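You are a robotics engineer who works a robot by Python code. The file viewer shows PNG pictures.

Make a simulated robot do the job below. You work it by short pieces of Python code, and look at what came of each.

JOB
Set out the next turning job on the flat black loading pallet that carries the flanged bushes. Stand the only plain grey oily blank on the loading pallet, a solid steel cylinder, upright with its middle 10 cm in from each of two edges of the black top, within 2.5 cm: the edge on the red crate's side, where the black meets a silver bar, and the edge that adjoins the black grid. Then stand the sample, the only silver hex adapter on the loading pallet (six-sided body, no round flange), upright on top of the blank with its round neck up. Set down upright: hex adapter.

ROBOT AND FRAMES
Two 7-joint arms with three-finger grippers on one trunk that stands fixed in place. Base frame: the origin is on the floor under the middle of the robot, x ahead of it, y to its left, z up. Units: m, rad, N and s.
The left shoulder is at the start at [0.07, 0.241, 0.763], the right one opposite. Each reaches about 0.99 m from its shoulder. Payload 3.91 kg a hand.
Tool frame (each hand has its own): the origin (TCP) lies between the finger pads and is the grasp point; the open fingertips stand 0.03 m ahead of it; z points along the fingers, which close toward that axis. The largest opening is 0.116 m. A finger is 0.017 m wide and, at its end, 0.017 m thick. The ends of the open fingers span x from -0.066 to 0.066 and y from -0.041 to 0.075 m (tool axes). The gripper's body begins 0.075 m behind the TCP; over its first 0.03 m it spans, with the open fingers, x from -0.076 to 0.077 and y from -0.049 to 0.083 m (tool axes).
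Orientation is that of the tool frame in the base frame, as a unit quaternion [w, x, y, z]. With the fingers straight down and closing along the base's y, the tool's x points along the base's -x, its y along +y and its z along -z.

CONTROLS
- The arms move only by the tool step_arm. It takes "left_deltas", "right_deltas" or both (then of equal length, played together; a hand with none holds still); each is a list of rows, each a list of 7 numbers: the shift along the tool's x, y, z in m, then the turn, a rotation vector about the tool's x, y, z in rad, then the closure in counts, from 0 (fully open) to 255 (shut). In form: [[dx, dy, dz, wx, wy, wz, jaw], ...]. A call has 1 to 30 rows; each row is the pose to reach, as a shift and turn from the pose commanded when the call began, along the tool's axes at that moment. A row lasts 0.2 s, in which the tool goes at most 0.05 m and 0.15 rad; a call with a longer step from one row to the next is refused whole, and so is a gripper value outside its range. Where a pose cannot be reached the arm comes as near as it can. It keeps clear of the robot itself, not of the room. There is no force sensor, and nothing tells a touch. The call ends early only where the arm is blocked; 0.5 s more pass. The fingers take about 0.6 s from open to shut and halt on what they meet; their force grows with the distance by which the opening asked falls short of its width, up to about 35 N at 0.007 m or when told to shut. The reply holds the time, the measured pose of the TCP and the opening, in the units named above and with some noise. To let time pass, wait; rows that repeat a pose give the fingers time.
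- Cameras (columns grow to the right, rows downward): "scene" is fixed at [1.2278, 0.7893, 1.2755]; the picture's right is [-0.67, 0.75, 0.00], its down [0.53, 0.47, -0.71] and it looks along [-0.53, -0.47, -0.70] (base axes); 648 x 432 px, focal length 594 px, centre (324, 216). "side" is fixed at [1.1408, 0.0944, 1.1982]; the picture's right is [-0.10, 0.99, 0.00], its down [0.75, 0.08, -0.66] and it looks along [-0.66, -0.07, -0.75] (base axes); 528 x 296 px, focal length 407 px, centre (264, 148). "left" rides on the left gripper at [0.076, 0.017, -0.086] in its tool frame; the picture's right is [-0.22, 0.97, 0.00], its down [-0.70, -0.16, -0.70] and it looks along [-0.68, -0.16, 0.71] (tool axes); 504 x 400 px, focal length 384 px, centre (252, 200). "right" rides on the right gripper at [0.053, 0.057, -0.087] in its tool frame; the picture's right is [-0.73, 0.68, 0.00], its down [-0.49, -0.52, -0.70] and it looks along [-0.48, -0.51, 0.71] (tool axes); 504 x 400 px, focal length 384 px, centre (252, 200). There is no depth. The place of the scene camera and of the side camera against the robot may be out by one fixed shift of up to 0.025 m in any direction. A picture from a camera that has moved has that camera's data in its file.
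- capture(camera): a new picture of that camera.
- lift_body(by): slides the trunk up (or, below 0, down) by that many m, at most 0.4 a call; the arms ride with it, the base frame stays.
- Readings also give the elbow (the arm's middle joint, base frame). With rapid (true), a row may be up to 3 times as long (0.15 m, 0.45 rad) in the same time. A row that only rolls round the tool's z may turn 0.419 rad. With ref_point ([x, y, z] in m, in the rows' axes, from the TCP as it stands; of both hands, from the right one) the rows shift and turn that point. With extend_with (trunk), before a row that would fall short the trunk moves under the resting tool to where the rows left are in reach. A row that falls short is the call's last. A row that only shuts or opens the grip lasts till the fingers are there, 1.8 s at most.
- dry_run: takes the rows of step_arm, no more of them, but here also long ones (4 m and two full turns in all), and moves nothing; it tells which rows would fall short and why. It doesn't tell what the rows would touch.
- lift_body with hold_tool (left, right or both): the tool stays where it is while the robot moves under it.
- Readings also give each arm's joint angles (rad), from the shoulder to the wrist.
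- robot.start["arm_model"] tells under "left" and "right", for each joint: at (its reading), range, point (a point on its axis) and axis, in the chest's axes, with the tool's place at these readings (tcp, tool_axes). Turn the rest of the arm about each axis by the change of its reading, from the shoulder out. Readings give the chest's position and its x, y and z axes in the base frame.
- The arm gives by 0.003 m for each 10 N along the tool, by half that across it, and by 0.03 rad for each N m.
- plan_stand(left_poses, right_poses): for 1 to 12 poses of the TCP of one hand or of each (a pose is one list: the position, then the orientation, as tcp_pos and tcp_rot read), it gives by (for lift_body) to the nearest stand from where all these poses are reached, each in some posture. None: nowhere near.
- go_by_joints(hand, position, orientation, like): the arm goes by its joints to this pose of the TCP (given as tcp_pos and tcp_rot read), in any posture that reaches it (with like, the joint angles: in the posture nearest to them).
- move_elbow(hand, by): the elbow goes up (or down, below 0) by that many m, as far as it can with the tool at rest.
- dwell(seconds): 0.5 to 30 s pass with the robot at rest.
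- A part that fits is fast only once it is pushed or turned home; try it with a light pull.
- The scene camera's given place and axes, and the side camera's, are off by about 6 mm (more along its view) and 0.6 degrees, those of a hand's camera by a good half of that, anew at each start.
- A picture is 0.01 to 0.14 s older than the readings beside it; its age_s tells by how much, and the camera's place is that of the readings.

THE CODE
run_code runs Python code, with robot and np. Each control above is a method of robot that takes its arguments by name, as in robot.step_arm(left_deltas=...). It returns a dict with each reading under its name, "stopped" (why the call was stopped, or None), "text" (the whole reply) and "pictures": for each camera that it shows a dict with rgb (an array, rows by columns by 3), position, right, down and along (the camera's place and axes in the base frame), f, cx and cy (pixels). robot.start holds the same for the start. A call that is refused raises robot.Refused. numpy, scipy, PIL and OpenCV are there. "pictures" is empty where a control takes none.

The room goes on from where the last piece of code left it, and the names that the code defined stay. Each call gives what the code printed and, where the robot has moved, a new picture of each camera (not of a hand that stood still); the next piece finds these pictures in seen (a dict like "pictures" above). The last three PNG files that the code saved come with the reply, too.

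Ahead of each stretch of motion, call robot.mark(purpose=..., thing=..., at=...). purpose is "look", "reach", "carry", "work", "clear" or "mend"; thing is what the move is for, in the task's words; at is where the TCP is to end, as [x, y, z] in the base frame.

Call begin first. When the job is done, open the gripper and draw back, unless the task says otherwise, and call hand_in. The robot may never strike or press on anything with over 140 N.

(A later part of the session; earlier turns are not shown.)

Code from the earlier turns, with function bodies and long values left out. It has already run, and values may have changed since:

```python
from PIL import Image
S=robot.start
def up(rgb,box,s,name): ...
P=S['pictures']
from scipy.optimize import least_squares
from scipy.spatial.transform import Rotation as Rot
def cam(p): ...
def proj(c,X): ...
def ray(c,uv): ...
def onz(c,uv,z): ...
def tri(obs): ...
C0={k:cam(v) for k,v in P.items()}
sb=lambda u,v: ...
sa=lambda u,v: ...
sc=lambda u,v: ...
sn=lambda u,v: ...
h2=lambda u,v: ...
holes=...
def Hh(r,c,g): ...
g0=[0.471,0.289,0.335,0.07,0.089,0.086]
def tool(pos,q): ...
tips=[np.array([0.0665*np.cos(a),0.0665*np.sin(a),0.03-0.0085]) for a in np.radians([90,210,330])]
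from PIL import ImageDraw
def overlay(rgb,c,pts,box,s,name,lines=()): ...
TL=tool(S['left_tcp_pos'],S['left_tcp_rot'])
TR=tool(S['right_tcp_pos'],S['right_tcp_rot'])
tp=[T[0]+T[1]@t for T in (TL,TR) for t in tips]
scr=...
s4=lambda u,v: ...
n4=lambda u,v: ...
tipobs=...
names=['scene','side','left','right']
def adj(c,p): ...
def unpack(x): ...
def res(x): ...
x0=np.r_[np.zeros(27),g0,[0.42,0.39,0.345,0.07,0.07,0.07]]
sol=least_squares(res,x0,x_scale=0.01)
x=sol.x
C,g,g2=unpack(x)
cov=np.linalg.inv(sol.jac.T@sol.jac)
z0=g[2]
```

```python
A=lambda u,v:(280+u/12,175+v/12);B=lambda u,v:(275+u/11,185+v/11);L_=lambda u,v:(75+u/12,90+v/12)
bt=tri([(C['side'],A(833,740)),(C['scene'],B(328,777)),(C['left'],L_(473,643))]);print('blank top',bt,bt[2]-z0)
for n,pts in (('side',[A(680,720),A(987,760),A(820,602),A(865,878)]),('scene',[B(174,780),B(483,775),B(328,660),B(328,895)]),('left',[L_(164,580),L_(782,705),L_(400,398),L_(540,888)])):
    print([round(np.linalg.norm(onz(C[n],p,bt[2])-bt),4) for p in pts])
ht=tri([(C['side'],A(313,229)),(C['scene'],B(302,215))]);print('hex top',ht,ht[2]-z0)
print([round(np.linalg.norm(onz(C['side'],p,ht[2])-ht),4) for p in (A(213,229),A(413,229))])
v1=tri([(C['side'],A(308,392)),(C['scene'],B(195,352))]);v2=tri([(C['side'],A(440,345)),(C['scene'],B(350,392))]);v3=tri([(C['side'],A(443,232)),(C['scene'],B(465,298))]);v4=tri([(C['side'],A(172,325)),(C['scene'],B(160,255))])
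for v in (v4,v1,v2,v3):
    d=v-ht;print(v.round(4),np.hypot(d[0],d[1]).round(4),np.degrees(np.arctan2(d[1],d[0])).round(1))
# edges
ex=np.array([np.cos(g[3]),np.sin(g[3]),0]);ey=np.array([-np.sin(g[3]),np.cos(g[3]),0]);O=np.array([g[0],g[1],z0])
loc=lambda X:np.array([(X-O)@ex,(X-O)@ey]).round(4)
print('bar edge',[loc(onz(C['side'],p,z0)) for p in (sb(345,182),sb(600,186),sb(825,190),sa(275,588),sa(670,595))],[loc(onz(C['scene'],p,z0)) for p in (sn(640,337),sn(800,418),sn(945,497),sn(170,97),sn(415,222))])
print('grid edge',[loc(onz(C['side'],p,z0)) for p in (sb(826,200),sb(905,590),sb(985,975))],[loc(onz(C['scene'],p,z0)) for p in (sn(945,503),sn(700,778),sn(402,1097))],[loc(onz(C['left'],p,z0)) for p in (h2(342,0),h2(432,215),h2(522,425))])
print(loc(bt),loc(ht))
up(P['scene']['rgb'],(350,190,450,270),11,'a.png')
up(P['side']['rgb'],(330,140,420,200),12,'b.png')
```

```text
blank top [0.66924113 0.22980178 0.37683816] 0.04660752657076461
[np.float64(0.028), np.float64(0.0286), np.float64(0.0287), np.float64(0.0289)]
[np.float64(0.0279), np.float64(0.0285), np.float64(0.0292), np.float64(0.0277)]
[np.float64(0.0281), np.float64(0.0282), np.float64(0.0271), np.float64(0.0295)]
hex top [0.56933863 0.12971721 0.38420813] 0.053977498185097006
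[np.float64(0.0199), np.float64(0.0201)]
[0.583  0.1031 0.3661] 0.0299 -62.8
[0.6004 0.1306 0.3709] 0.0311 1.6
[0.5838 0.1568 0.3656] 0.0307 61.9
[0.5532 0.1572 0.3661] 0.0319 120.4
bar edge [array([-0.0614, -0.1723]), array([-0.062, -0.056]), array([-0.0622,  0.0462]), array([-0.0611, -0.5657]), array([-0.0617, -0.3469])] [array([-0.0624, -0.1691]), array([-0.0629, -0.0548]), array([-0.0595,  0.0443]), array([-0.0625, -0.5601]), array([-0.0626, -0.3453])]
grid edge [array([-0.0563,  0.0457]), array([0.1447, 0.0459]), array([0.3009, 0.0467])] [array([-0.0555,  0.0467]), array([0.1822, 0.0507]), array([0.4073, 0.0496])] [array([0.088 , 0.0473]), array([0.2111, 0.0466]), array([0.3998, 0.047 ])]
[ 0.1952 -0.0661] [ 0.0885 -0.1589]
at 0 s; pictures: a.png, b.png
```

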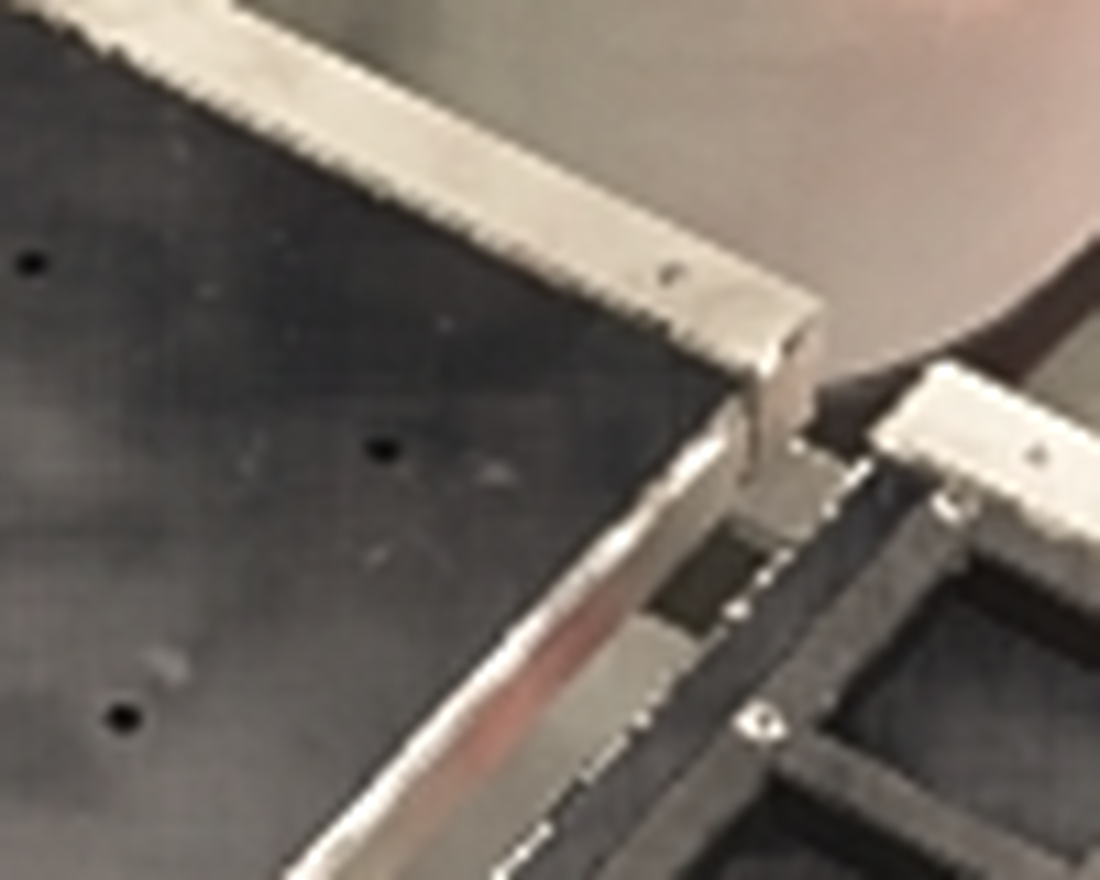

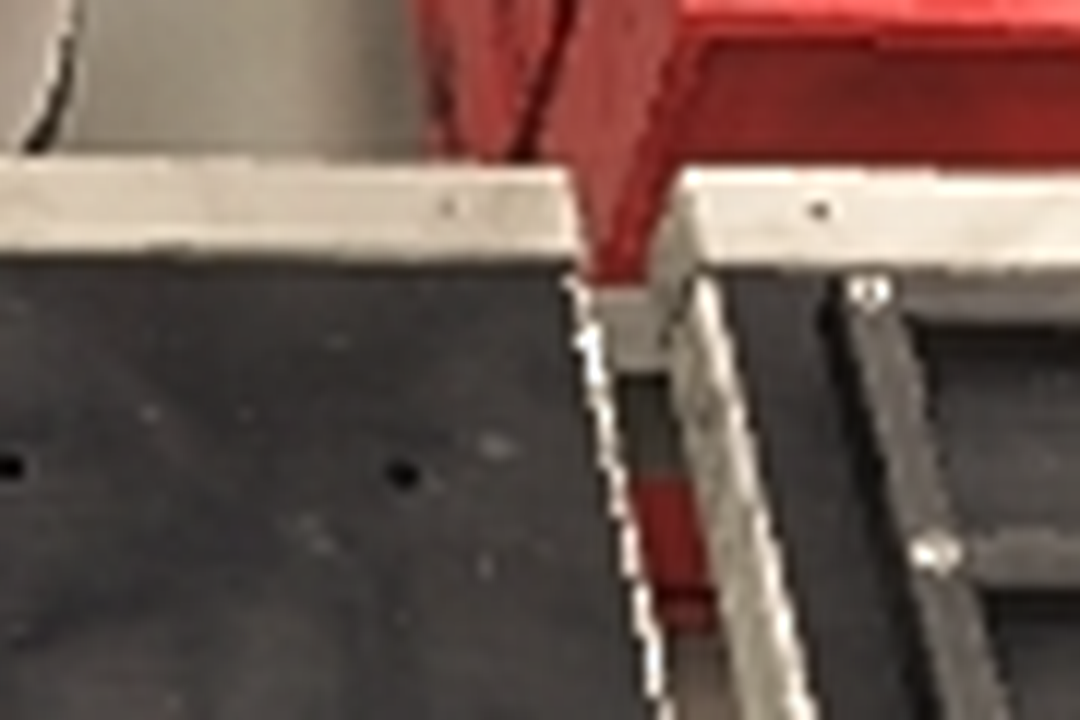

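```python
def trires(o):
    X=tri(o);return X.round(3),[np.linalg.norm(proj(c,X)[0]-uv).round(1) for c,uv in o]
for s_ in (sn(270,478),sn(440,722),sn(452,910)):
    print('L',trires([(C['scene'],s_),(C['left'],h2(526,524))]),'R',trires([(C['scene'],s_),(C['right'],h2(705,591))]), 'S',trires([(C['scene'],s_),(C['side'],sb(843,990))]))
tgt=O+0.041*ex-0.054*ey;print('target',tgt)
def circ(c,r,z,n=40,a0=0): return [[c[0]+r*np.cos(a+a0),c[1]+r*np.sin(a+a0),z] for a in np.linspace(0,2*np.pi,n+1)]
def model(b,h,zb,zh,a0=0.0):
    return [circ(b,.0285,zb),circ(b,.0285,zb+.0466),circ(h,.0315,zh+.002,6,a0),circ(h,.0315,zh+.037,6,a0),circ(h,.02,zh+.054)]
M=model(bt,ht,z0,z0,0.01)+[circ(tgt,.0285,z0)]
overlay(P['side']['rgb'],C['side'],[],(280,165,380,265),11,'a.png',M)
overlay(P['scene']['rgb'],C['scene'],[],(275,185,390,290),10,'b.png',M)
overlay(P['left']['rgb'],C['left'],[],(75,90,160,175),8,'c.png',M)
print(robot.plan_stand(left_poses=[[bt[0],bt[1],z0+.036,0,0,1,0],[tgt[0],tgt[1],z0+.036,0,0,1,0],[ht[0],ht[1],z0+.036,0,0,1,0],[tgt[0],tgt[1],z0+.2,0,0,1,0]])['text'])
```

```text
L (array([0.785, 0.307, 0.541]), [np.float64(52.6), np.float64(86.7)]) R (array([ 0.707, -0.001,  0.523]), [np.float64(73.5), np.float64(264.0)]) S (array([0.848, 0.245, 0.59 ]), [np.float64(22.6), np.float64(23.9)])
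L (array([0.798, 0.348, 0.487]), [np.float64(16.2), np.float64(24.5)]) R (array([0.715, 0.074, 0.503]), [np.float64(112.8), np.float64(436.4)]) S (array([0.789, 0.282, 0.423]), [np.float64(14.3), np.float64(13.7)])
L (array([0.839, 0.364, 0.442]), [np.float64(0.2), np.float64(0.3)]) R (array([0.756, 0.098, 0.477]), [np.float64(135.4), np.float64(451.6)]) S (array([0.776, 0.301, 0.318]), [np.float64(2.1), np.float64(2.0)])
target [0.51452564 0.23095303 0.33023063]
by: -0.1
at 0 s; pictures: scene, side, a.png, b.png, c.png
```

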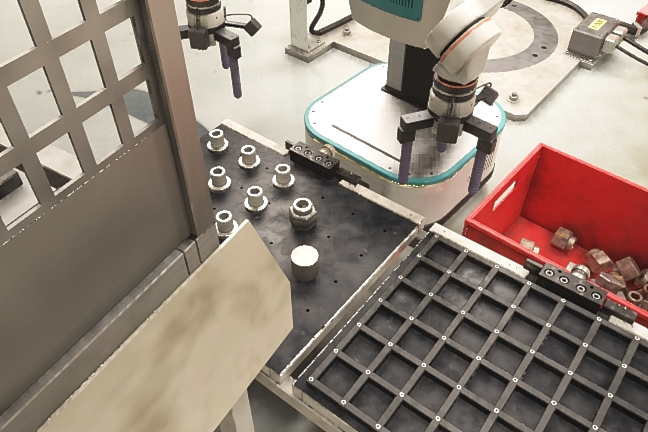

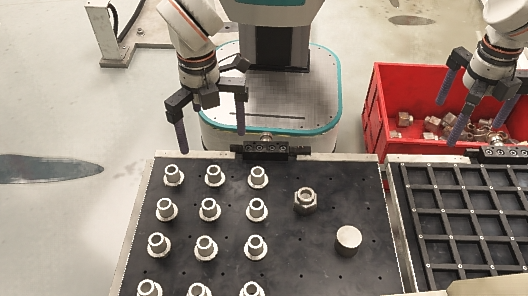

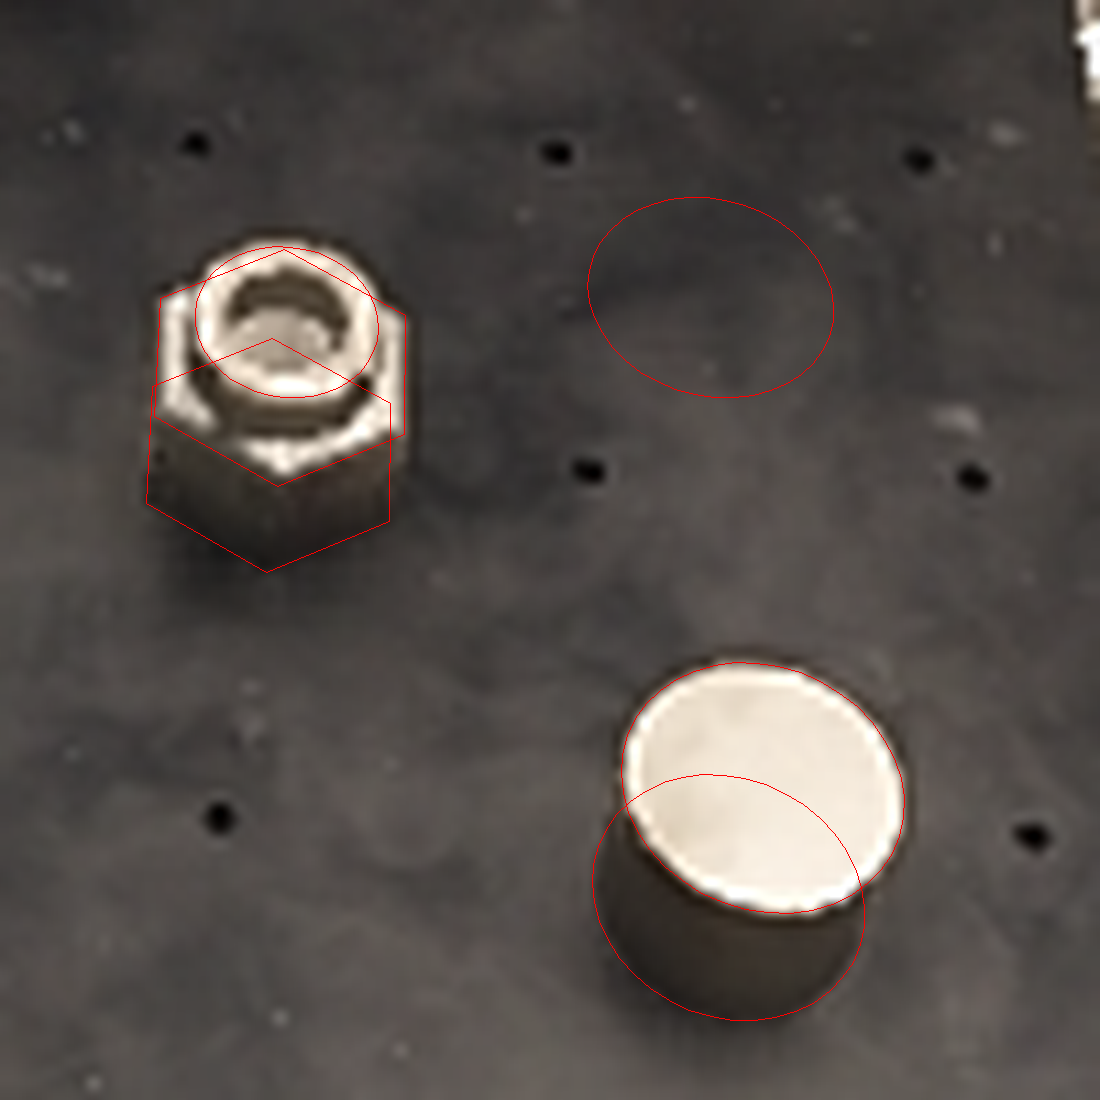

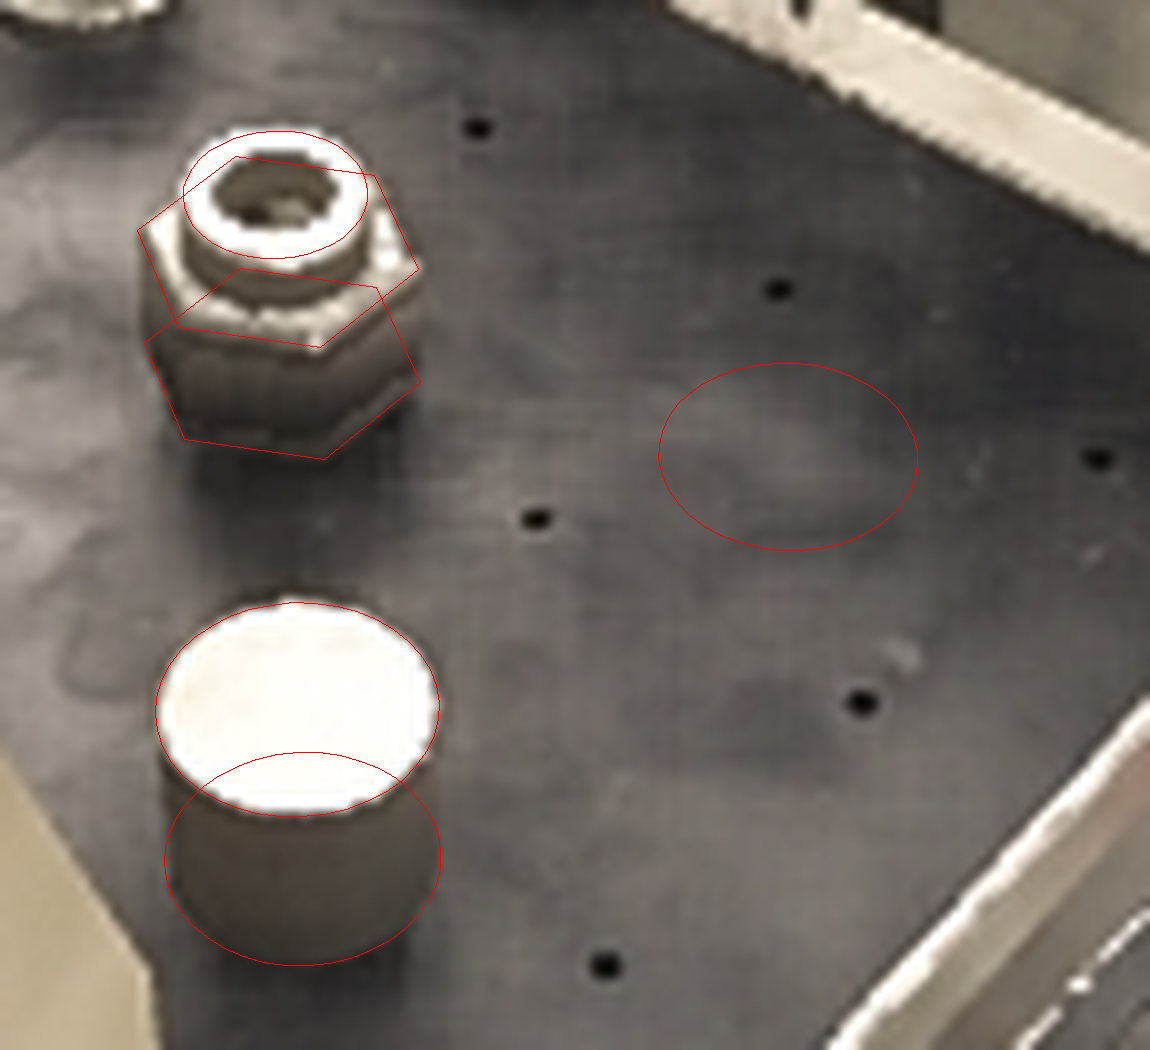

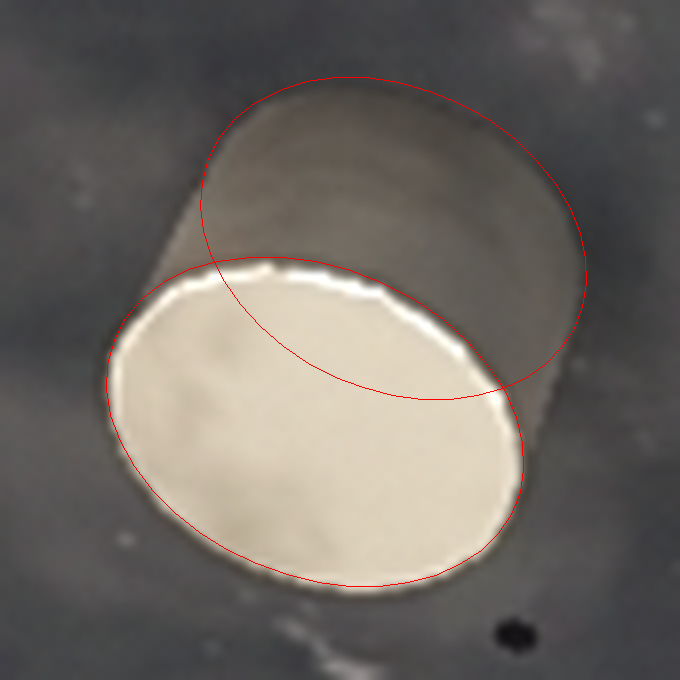

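```python
Rdown=np.diag([-1.,1.,-1.])
def Rz(a): return Rot.from_rotvec([0,0,a]).as_matrix()
def rows_from(cmd,wps):
    p0,R0=cmd;out=[]
    for p,R,j in wps:
        out.append([float(v) for v in np.r_[R0.T@(np.array(p)-p0),Rot.from_matrix(R0.T@R).as_rotvec(),j]])
    return out
cmd=TL
W=[([bt[0],bt[1],0.47],Rdown,0),([bt[0],bt[1],z0+.035],Rdown,0),([tgt[0],tgt[1],z0+.035],Rdown,0),([ht[0],ht[1],z0+.035],Rdown,0),([tgt[0],tgt[1],z0+.1],Rdown,0)]
print(robot.dry_run(left_deltas=rows_from(cmd,W))['text'])
```

```text
every row is in reach
at 0 s; pictures: scene, side
```

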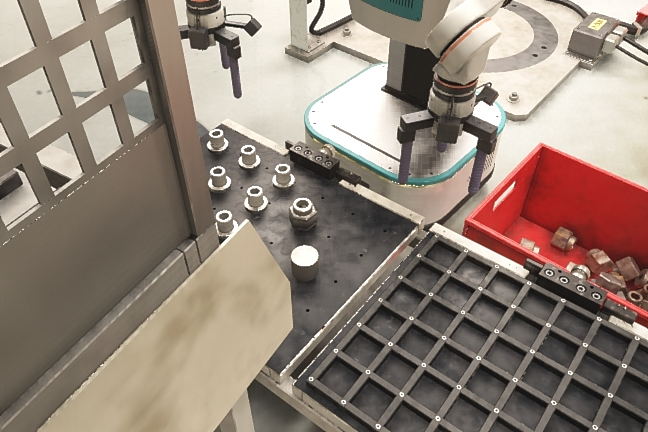

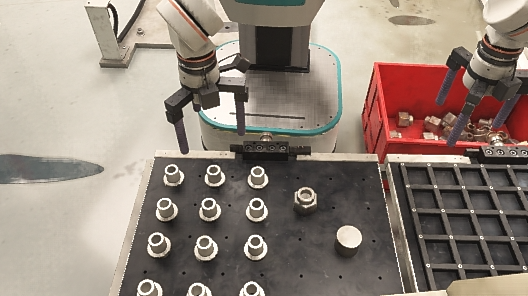

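```python
def bez(ctrl,n,ease=True):
    ctrl=np.array(ctrl,float);t=np.linspace(0,1,400)
    pts=np.repeat(ctrl[None],len(t),0)
    while pts.shape[1]>1: pts=pts[:,:-1]*(1-t[:,None,None])+pts[:,1:]*t[:,None,None]
    pts=pts[:,0];s=np.r_[0,np.cumsum(np.linalg.norm(np.diff(pts,axis=0),axis=1))]
    u=np.linspace(0,1,n+1)[1:]
    if ease: u=0.25*u+0.75*(u*u*(3-2*u))
    return np.stack([np.interp(u*s[-1],s,pts[:,i]) for i in range(3)],1)
def go(pts,jaw,R=Rdown):
    global cmd,last
    jaws=np.broadcast_to(jaw,(len(pts),))
    rows=rows_from(cmd,[(p,R,int(round(j))) for p,j in zip(pts,jaws)])
    last=robot.step_arm(left_deltas=rows)
    cmd=(np.array(pts[-1],float),R)
    print(last['text']);print('stopped',last['stopped'],'err',(np.array(last['left_tcp_pos'])-cmd[0]).round(4))
    return last
pre=np.array([bt[0],bt[1],0.44])
pts=bez([cmd[0],[0.64,0.27,0.60],[bt[0],bt[1],0.52],pre],11)
print(np.linalg.norm(np.diff(np.vstack([cmd[0],pts]),axis=0),axis=1).round(3))
robot.mark(purpose='reach',thing='plain grey oily blank',at=[float(bt[0]),float(bt[1]),float(z0+.034)])
r=go(pts,np.linspace(5,50,11))
```

```text
[0.014 0.024 0.032 0.037 0.041 0.042 0.041 0.037 0.032 0.024 0.013]
time_s: 3.6
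left_tcp_pos: [0.6713, 0.2307, 0.4423]
left_tcp_rot: [-0.002, 0.0, 1.0, 0.0]
left_width: 0.0937
left_joint angles: [2.178, -0.014, 0.012, 1.478, 0.206, -0.812, 0.236]
left_elbow: [0.3931, 0.2374, 0.9507]
right_tcp_pos: [0.5969, -0.0796, 0.6365]
right_tcp_rot: [-0.001, 0.0, 1.0, -0.001]
right_width: 0.1161
right_joint angles: [2.628, -0.119, 0.284, 1.677, 0.248, -1.1, 0.634]
right_elbow: [0.2766, -0.1869, 1.0649]
left joints allow a turn about the tool's z of: [4.189, -2.443]
trunk travel left (down, up): [-0.3, 0.54]
chest position: [0.0031, 0.0009, 0.7623]
chest axes: [[1.0, 0.0, -0.0044], [0.0, 1.0, -0.0005], [0.0044, 0.0005, 1.0]]
stopped None err [0.0021 0.0009 0.0023]
at 4 s; pictures: scene, left, side
```

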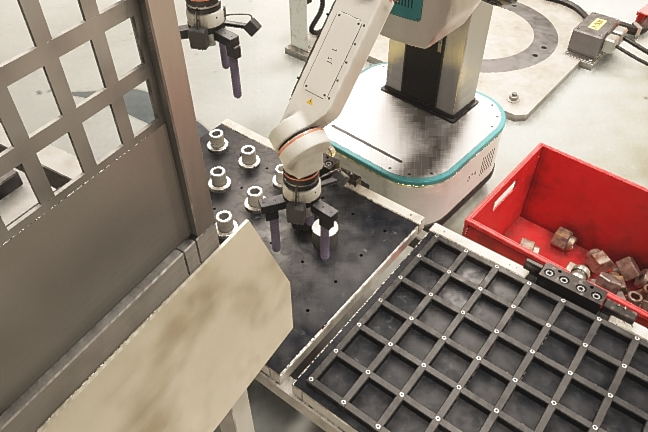

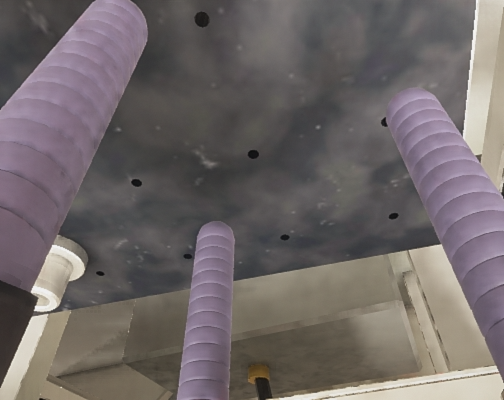

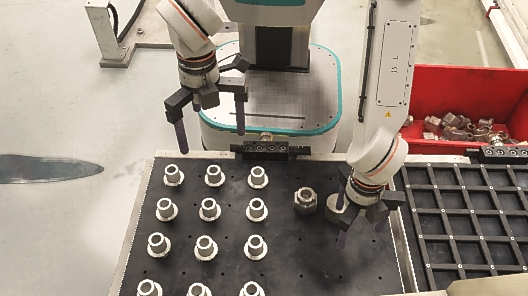

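```python
def handcam(p):
    c=cam(p); 
    # apply fitted mount error (camera frame)
    c0=C0['left'];dR=C['left']['R']@c0['R'].T;dp=c0['R']@(C['left']['pos']-c0['pos'])
    d=dict(c);d['pos']=c['pos']+c['R'].T@dp;d['R']=dR@c['R'];return d
cl=handcam(seen['left'])
hp=[Hh(r,c,g) for r in range(1,6) for c in range(0,4)]
overlay(seen['side']['rgb'],C['side'],hp,(280,165,400,275),9,'a.png',M)
overlay(seen['scene']['rgb'],C['scene'],hp,(255,175,390,300),8,'b.png',M)
overlay(seen['left']['rgb'],cl,[h for h in hp if (h-cl['pos'])@cl['R'][2]>0.02],(0,0,504,400),2,'c.png',M[:2])
```

```text
at 4 s; pictures: a.png, b.png, c.png
```

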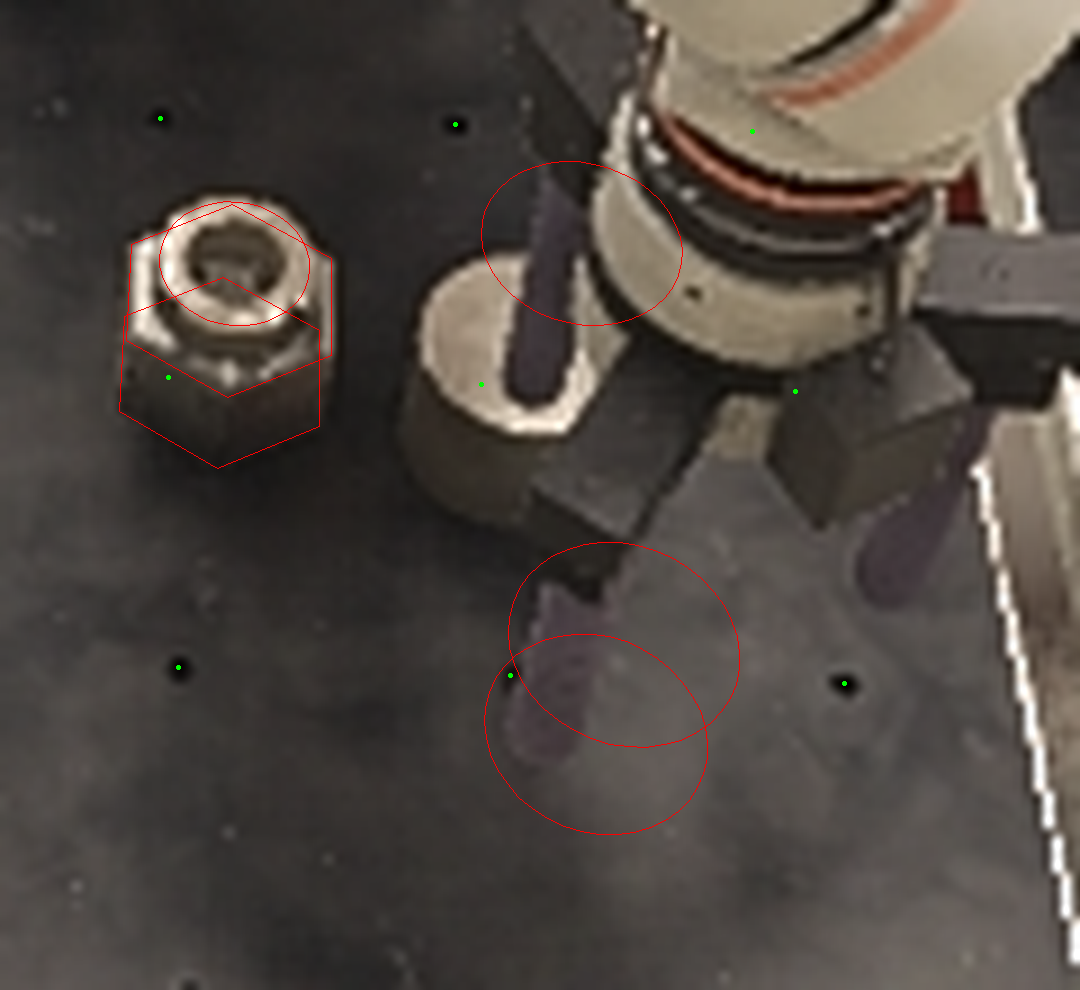

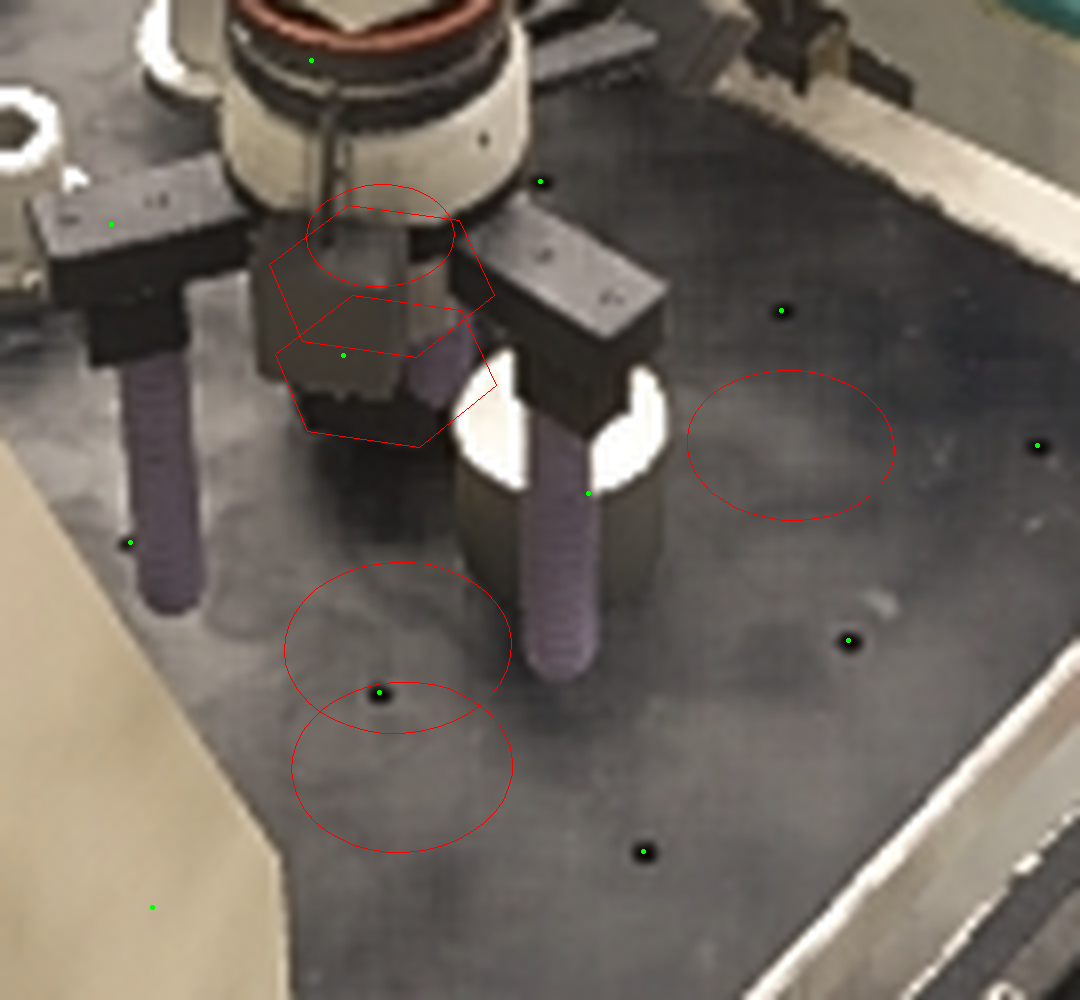

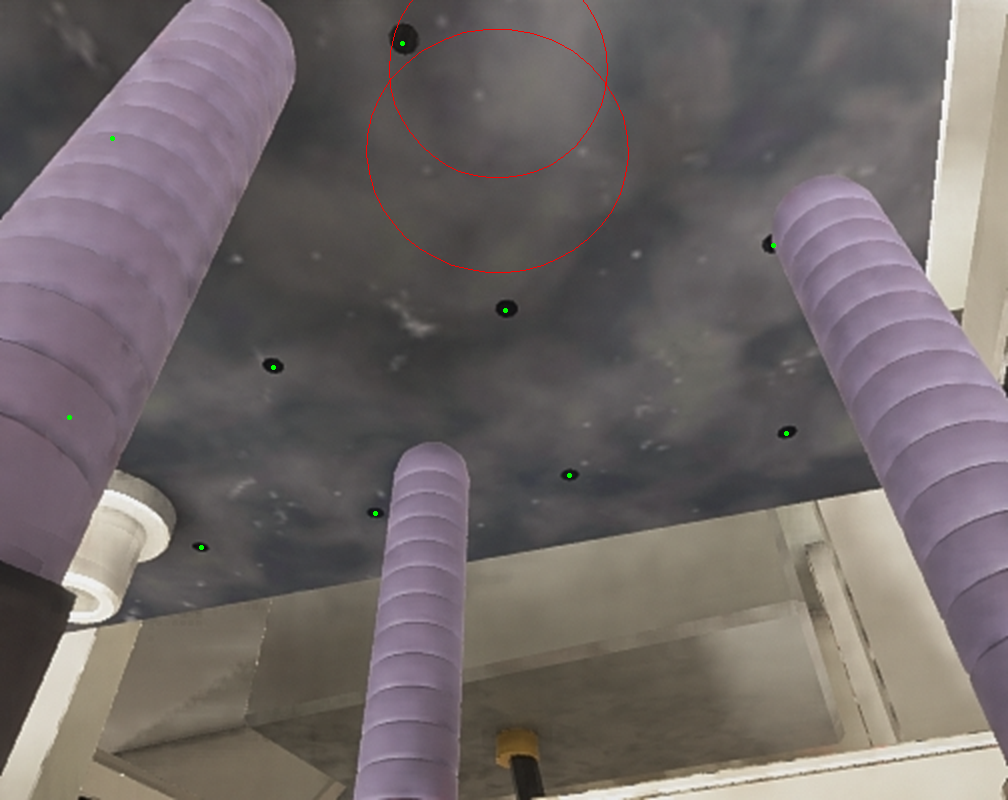

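```python
old={k:seen[k]['rgb'].copy() for k in ('side','scene')}
r1=robot.capture(camera='side');r2=robot.capture(camera='scene')
print(r1['text'])
ps=r1['pictures']['side'];pn=r2['pictures']['scene']
A2=lambda u,v:(280+u/9,165+v/9);B2=lambda u,v:(255+u/8,175+v/8)
zt=z0+.0466
E=[onz(C['side'],A2(*p),zt) for p in [(419,340),(440,285),(500,254),(445,398),(530,435),(480,422)]]+[onz(C['scene'],B2(*p),zt) for p in [(452,420),(470,370),(510,348),(668,420),(645,370),(640,470),(600,489),(520,487),(475,465)]]
E=np.array(E)[:,:2]
f=least_squares(lambda q:np.linalg.norm(E-q[:2],axis=1)-q[2],[.58,.21,.028]);print(f.x,f.fun.round(4))
b2=np.r_[f.x[:2],zt]
M=model(b2,ht,z0,z0,0.01)
overlay(ps['rgb'],C['side'],[],(280,165,400,275),9,'a.png',M)
overlay(pn['rgb'],C['scene'],[],(255,175,390,300),8,'b.png',M)
print(np.linalg.norm(b2[:2]-ht[:2]),np.degrees(np.arctan2(*(ht-b2)[[1,0]])))
```

```text
taken
[0.58232932 0.20666276 0.02821902] [-0.0009 -0.0011  0.0003 -0.      0.0003  0.      0.0002  0.0012  0.0004
  0.0001  0.      0.0002 -0.0001 -0.0007  0.0001]
0.07803445170970044 -99.58286353593658
at 4 s; pictures: a.png, b.png
```

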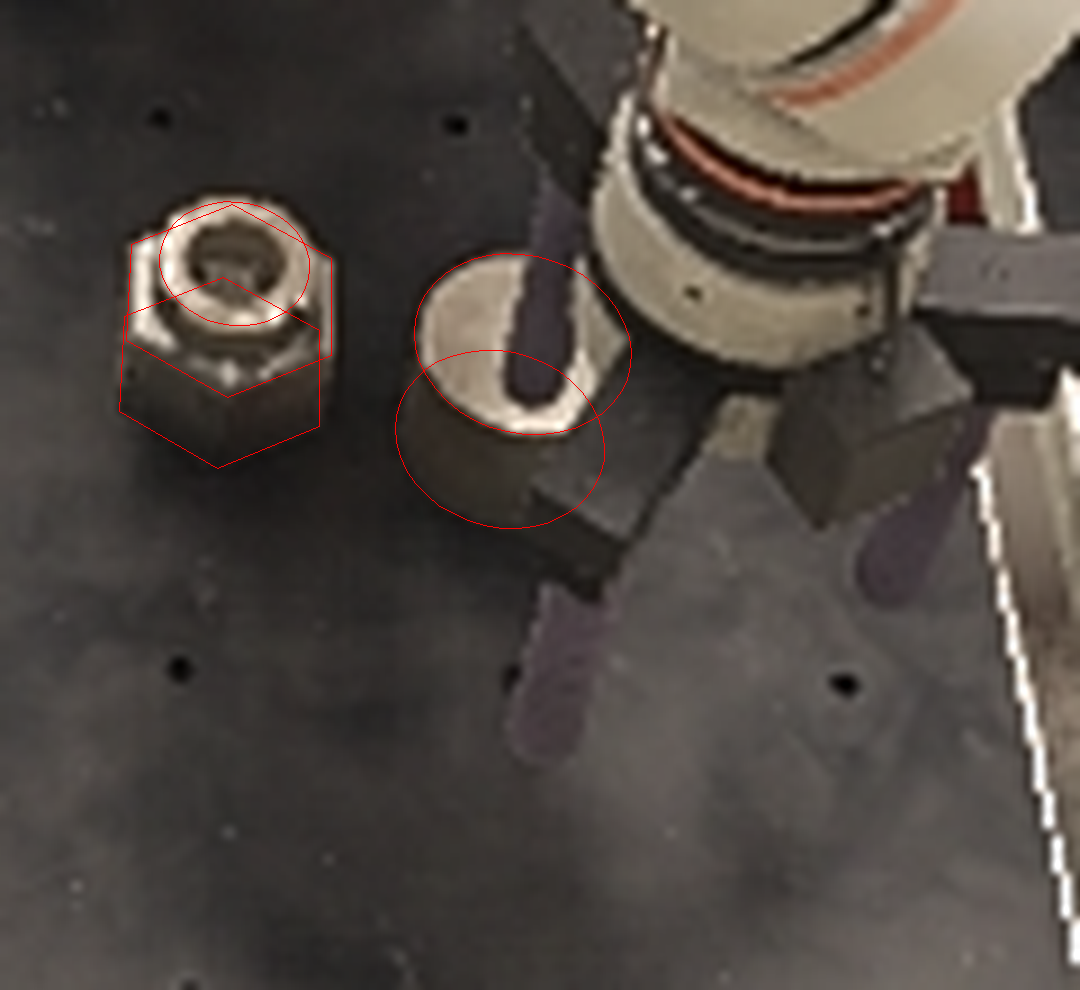

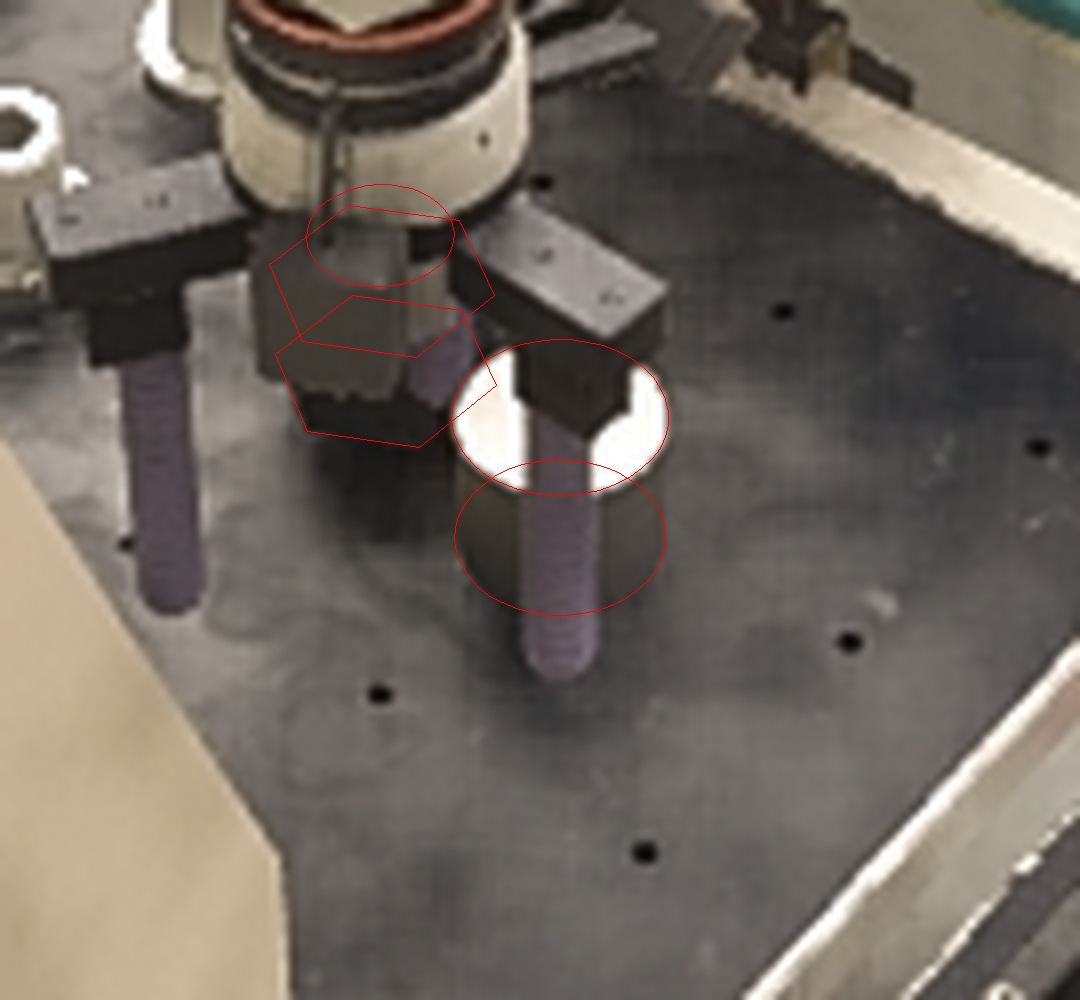

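```python
cmd=tool(last['left_tcp_pos'],last['left_tcp_rot'])
robot.mark(purpose='reach',thing='plain grey oily blank',at=[float(b2[0]),float(b2[1]),float(z0+.034)])
pts=bez([cmd[0],[b2[0]+.02,b2[1]+.005,0.445],[b2[0],b2[1],0.445],[b2[0],b2[1],0.418]],5)
r=go(pts,50)
cl=handcam(r['pictures']['left']) if 'left' in r['pictures'] else handcam(robot.capture(camera='left')['pictures']['left'])
pl=r['pictures'].get('left') or robot.capture(camera='left')['pictures']['left']
overlay(pl['rgb'],cl,[h for h in hp if (h-cl['pos'])@cl['R'][2]>0.02],(0,0,504,400),2,'c.png',M[:2])
```

```text
time_s: 5.2
left_tcp_pos: [0.5839, 0.2053, 0.4141]
left_tcp_rot: [0.006, -0.001, 1.0, 0.0]
left_width: 0.0937
left_joint angles: [2.271, -0.063, 0.038, 1.803, 0.155, -0.524, 0.188]
left_elbow: [0.3751, 0.2165, 0.9775]
right_tcp_pos: [0.5969, -0.0797, 0.6365]
right_tcp_rot: [-0.001, 0.0, 1.0, -0.001]
right_width: 0.1161
right_joint angles: [2.628, -0.119, 0.284, 1.677, 0.248, -1.1, 0.632]
right_elbow: [0.2766, -0.1869, 1.0649]
left joints allow a turn about the tool's z of: [4.363, -1.571]
trunk travel left (down, up): [-0.3, 0.54]
chest position: [0.0029, 0.0008, 0.7623]
chest axes: [[1.0, 0.0, -0.0042], [-0.0001, 1.0, -0.0003], [0.0042, 0.0003, 1.0]]
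stopped None err [ 0.0016 -0.0014 -0.0039]
at 5 s; pictures: scene, left, side, c.png
```

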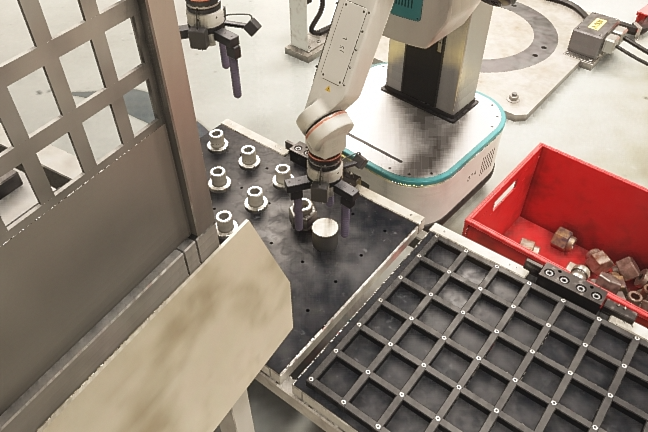

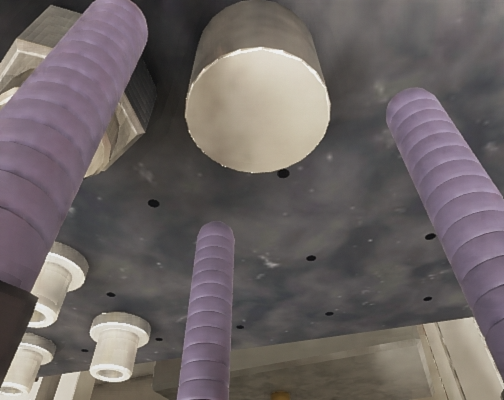

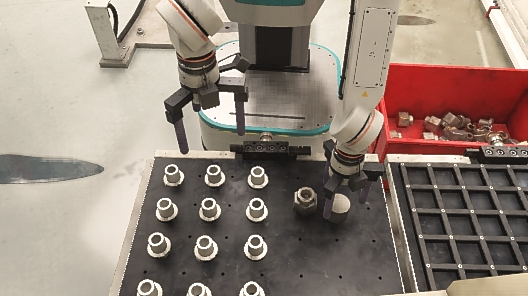

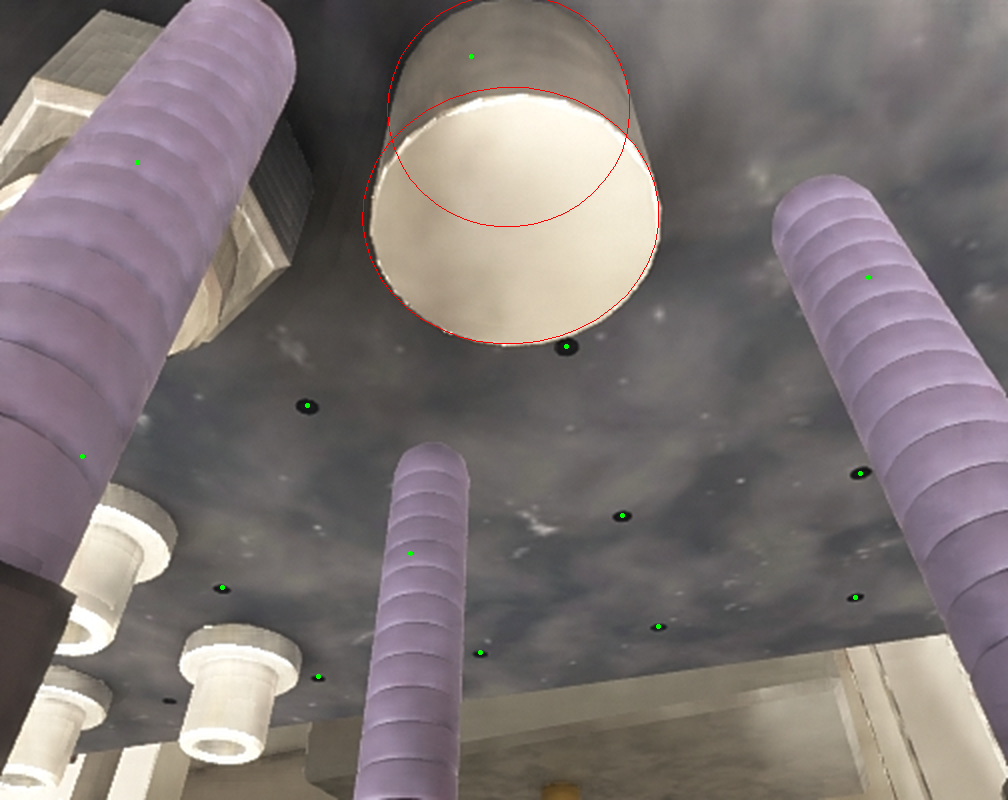

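```python
# half-way blend of commanded and measured pose as the working estimate
m=tool(last['left_tcp_pos'],last['left_tcp_rot'])
cmd=(cmd[0]+np.array([0.001,-0.001,-0.003]),Rot.from_rotvec(0.65*Rot.from_matrix(m[1]@Rdown.T).as_rotvec()).as_matrix()@Rdown)
gp=np.array([b2[0]+0.0005,b2[1]+0.0003,z0+0.0355])
pts=bez([cmd[0],gp],4)
r=go(pts,50)
if r['stopped'] is None and np.linalg.norm(np.array(r['left_tcp_pos'])-gp)<0.005:
    r=go([gp],255)
```

```text
time_s: 6.3
left_tcp_pos: [0.5807, 0.2087, 0.3651]
left_tcp_rot: [-0.003, -0.001, 1.0, -0.001]
left_width: 0.0937
left_joint angles: [2.154, -0.061, 0.03, 1.747, 0.14, -0.469, 0.169]
left_elbow: [0.3959, 0.2187, 0.9384]
right_tcp_pos: [0.5969, -0.0797, 0.6364]
right_tcp_rot: [-0.001, 0.0, 1.0, -0.001]
right_width: 0.1161
right_joint angles: [2.628, -0.12, 0.284, 1.677, 0.248, -1.1, 0.632]
right_elbow: [0.2766, -0.1869, 1.0649]
left joints allow a turn about the tool's z of: [4.189, -1.92]
trunk travel left (down, up): [-0.3, 0.54]
chest position: [0.0031, 0.0009, 0.7623]
chest axes: [[1.0, 0.0, -0.0044], [0.0, 1.0, -0.0004], [0.0044, 0.0004, 1.0]]
stopped None err [-0.0021  0.0017 -0.0006]
time_s: 7.5
left_tcp_pos: [0.5818, 0.2087, 0.367]
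left_tcp_rot: [-0.001, 0.0, 1.0, 0.001]
left_width: 0.0567
left_joint angles: [2.157, -0.063, 0.03, 1.751, 0.14, -0.464, 0.169]
left_elbow: [0.3964, 0.2184, 0.9409]
right_tcp_pos: [0.5969, -0.0796, 0.6364]
right_tcp_rot: [-0.001, 0.0, 1.0, -0.001]
right_width: 0.1161
right_joint angles: [2.628, -0.12, 0.284, 1.677, 0.248, -1.1, 0.634]
right_elbow: [0.2766, -0.1869, 1.0649]
left joints allow a turn about the tool's z of: [4.189, -1.92]
trunk travel left (down, up): [-0.3, 0.54]
chest position: [0.003, 0.0009, 0.7623]
chest axes: [[1.0, 0.0001, -0.0043], [-0.0001, 1.0, -0.0004], [0.0043, 0.0004, 1.0]]
stopped None err [-0.001   0.0017  0.0013]
at 8 s; pictures: scene, left, side
```

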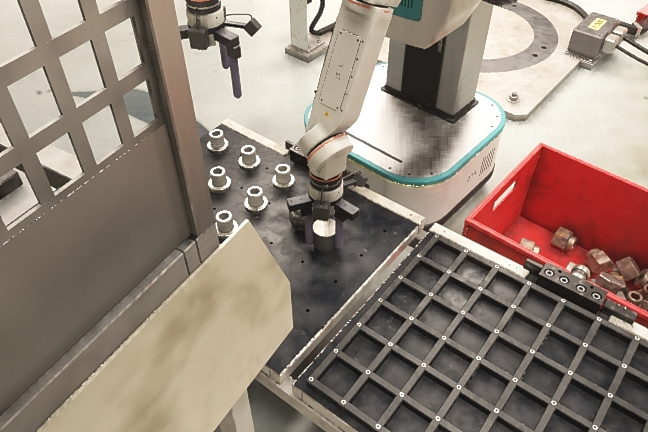

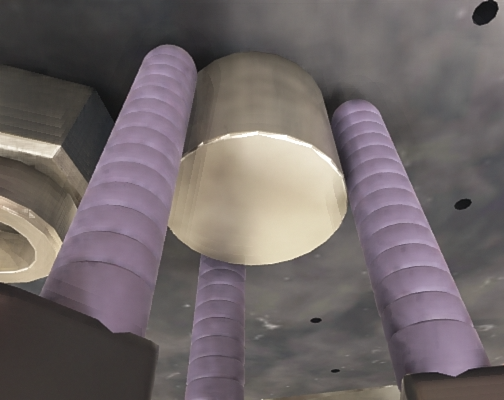

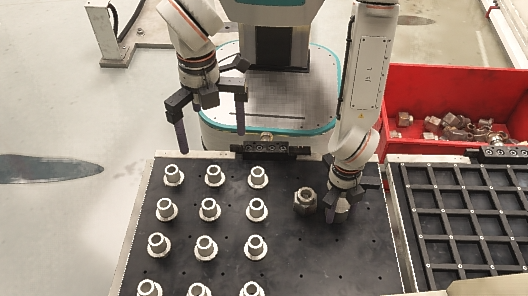

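```python
grip_meas=np.array(last['left_tcp_pos']);pl_grip=seen['left']
end=np.array([tgt[0]+0.0005,tgt[1]-0.001,gp[2]-0.0005])
robot.mark(purpose='carry',thing='plain grey oily blank',at=[float(v) for v in end])
pts=bez([gp,gp+[0,0,0.055],end+[0,0,0.055],end],12)
print(pts.round(3))
r=go(pts,255)
```

```text
[[0.583 0.207 0.37 ]
 [0.582 0.207 0.378]
 [0.579 0.208 0.387]
 [0.572 0.211 0.397]
 [0.562 0.214 0.404]
 [0.549 0.218 0.407]
 [0.536 0.223 0.404]
 [0.526 0.226 0.396]
 [0.519 0.229 0.387]
 [0.516 0.23  0.377]
 [0.515 0.23  0.37 ]
 [0.515 0.23  0.365]]
time_s: 10.3
left_tcp_pos: [0.5111, 0.2302, 0.3663]
left_tcp_rot: [-0.001, 0.0, 1.0, 0.0]
left_width: 0.0567
left_joint angles: [2.231, -0.023, 0.012, 1.983, 0.08, -0.284, 0.091]
left_elbow: [0.3839, 0.2304, 0.965]
right_tcp_pos: [0.597, -0.0795, 0.6365]
right_tcp_rot: [-0.001, 0.0, 1.0, -0.001]
right_width: 0.1161
right_joint angles: [2.63, -0.119, 0.284, 1.677, 0.248, -1.1, 0.632]
right_elbow: [0.2766, -0.1869, 1.0649]
left joints allow a turn about the tool's z of: [4.363, -2.443]
trunk travel left (down, up): [-0.3, 0.54]
chest position: [0.0032, 0.0011, 0.7624]
chest axes: [[1.0, 0.0, -0.0046], [0.0, 1.0, -0.0006], [0.0046, 0.0006, 1.0]]
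stopped None err [-0.0039  0.0002  0.0011]
at 10 s; pictures: scene, left, side
```

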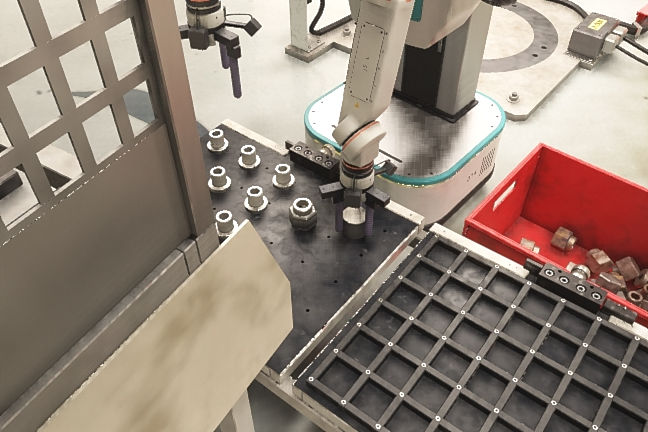

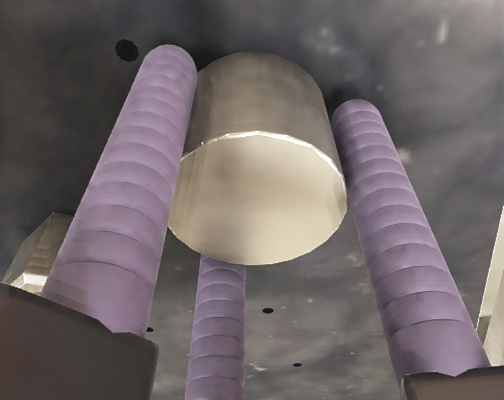

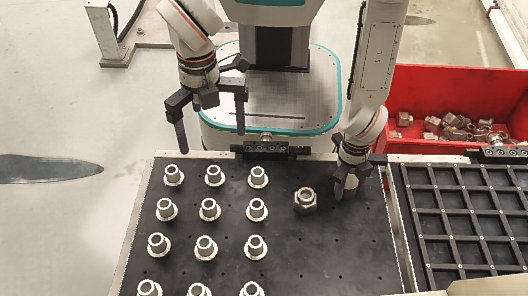

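```python
place_meas=np.array(last['left_tcp_pos'])
here=cmd[0].copy()
robot.mark(purpose='clear',thing='plain grey oily blank',at=[float(here[0]),float(here[1]),0.42])
r=go([here],50)
hov=np.array([ht[0]+0.001,ht[1]-0.001,0.424])
robot.mark(purpose='reach',thing='silver hex adapter',at=[float(ht[0]),float(ht[1]),float(z0+.035)])
up1=[here+[0,0,dz] for dz in (0.008,0.028,0.052)]
pts=np.vstack([up1,bez([up1[-1],[here[0],here[1],0.455],[hov[0],hov[1],0.462],hov],7,ease=False)])
print(pts.round(3))
r=go(pts,50)
```

```text
time_s: 11.1
left_tcp_pos: [0.5128, 0.2313, 0.3661]
left_tcp_rot: [-0.002, 0.0, 1.0, 0.0]
left_width: 0.0932
left_joint angles: [2.227, -0.021, 0.012, 1.977, 0.08, -0.288, 0.091]
left_elbow: [0.3826, 0.232, 0.96]
right_tcp_pos: [0.597, -0.0796, 0.6363]
right_tcp_rot: [-0.001, 0.0, 1.0, -0.001]
right_width: 0.1161
right_joint angles: [2.628, -0.12, 0.284, 1.676, 0.248, -1.1, 0.632]
right_elbow: [0.2766, -0.1869, 1.0649]
left joints allow a turn about the tool's z of: [4.363, -2.443]
trunk travel left (down, up): [-0.3, 0.54]
chest position: [0.0028, 0.0009, 0.7623]
chest axes: [[1.0, 0.0, -0.0041], [0.0, 1.0, -0.0004], [0.0041, 0.0004, 1.0]]
stopped None err [-0.0022  0.0013  0.0009]
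[[0.515 0.23  0.373]
 [0.515 0.23  0.393]
 [0.515 0.23  0.417]
 [0.52  0.222 0.434]
 [0.528 0.206 0.443]
 [0.537 0.189 0.448]
 [0.547 0.171 0.449]
 [0.557 0.154 0.447]
 [0.566 0.138 0.44 ]
 [0.57  0.129 0.424]]
time_s: 13.5
left_tcp_pos: [0.569, 0.1301, 0.4235]
left_tcp_rot: [-0.004, -0.001, 1.0, 0.001]
left_width: 0.0932
left_joint angles: [2.309, -0.195, 0.126, 1.81, 0.218, -0.562, 0.309]
left_elbow: [0.3598, 0.1643, 0.9853]
right_tcp_pos: [0.5977, -0.0799, 0.6358]
right_tcp_rot: [-0.001, 0.0, 1.0, -0.001]
right_width: 0.1161
right_joint angles: [2.628, -0.12, 0.284, 1.677, 0.248, -1.1, 0.632]
right_elbow: [0.2766, -0.1869, 1.0649]
left joints allow a turn about the tool's z of: [4.538, -0.698]
trunk travel left (down, up): [-0.3, 0.54]
chest position: [0.0032, 0.0006, 0.7623]
chest axes: [[1.0, 0.0001, -0.0045], [-0.0001, 1.0, 0.0], [0.0045, 0.0, 1.0]]
stopped None err [-0.0013  0.0014 -0.0005]
at 13 s; pictures: scene, left, side
```

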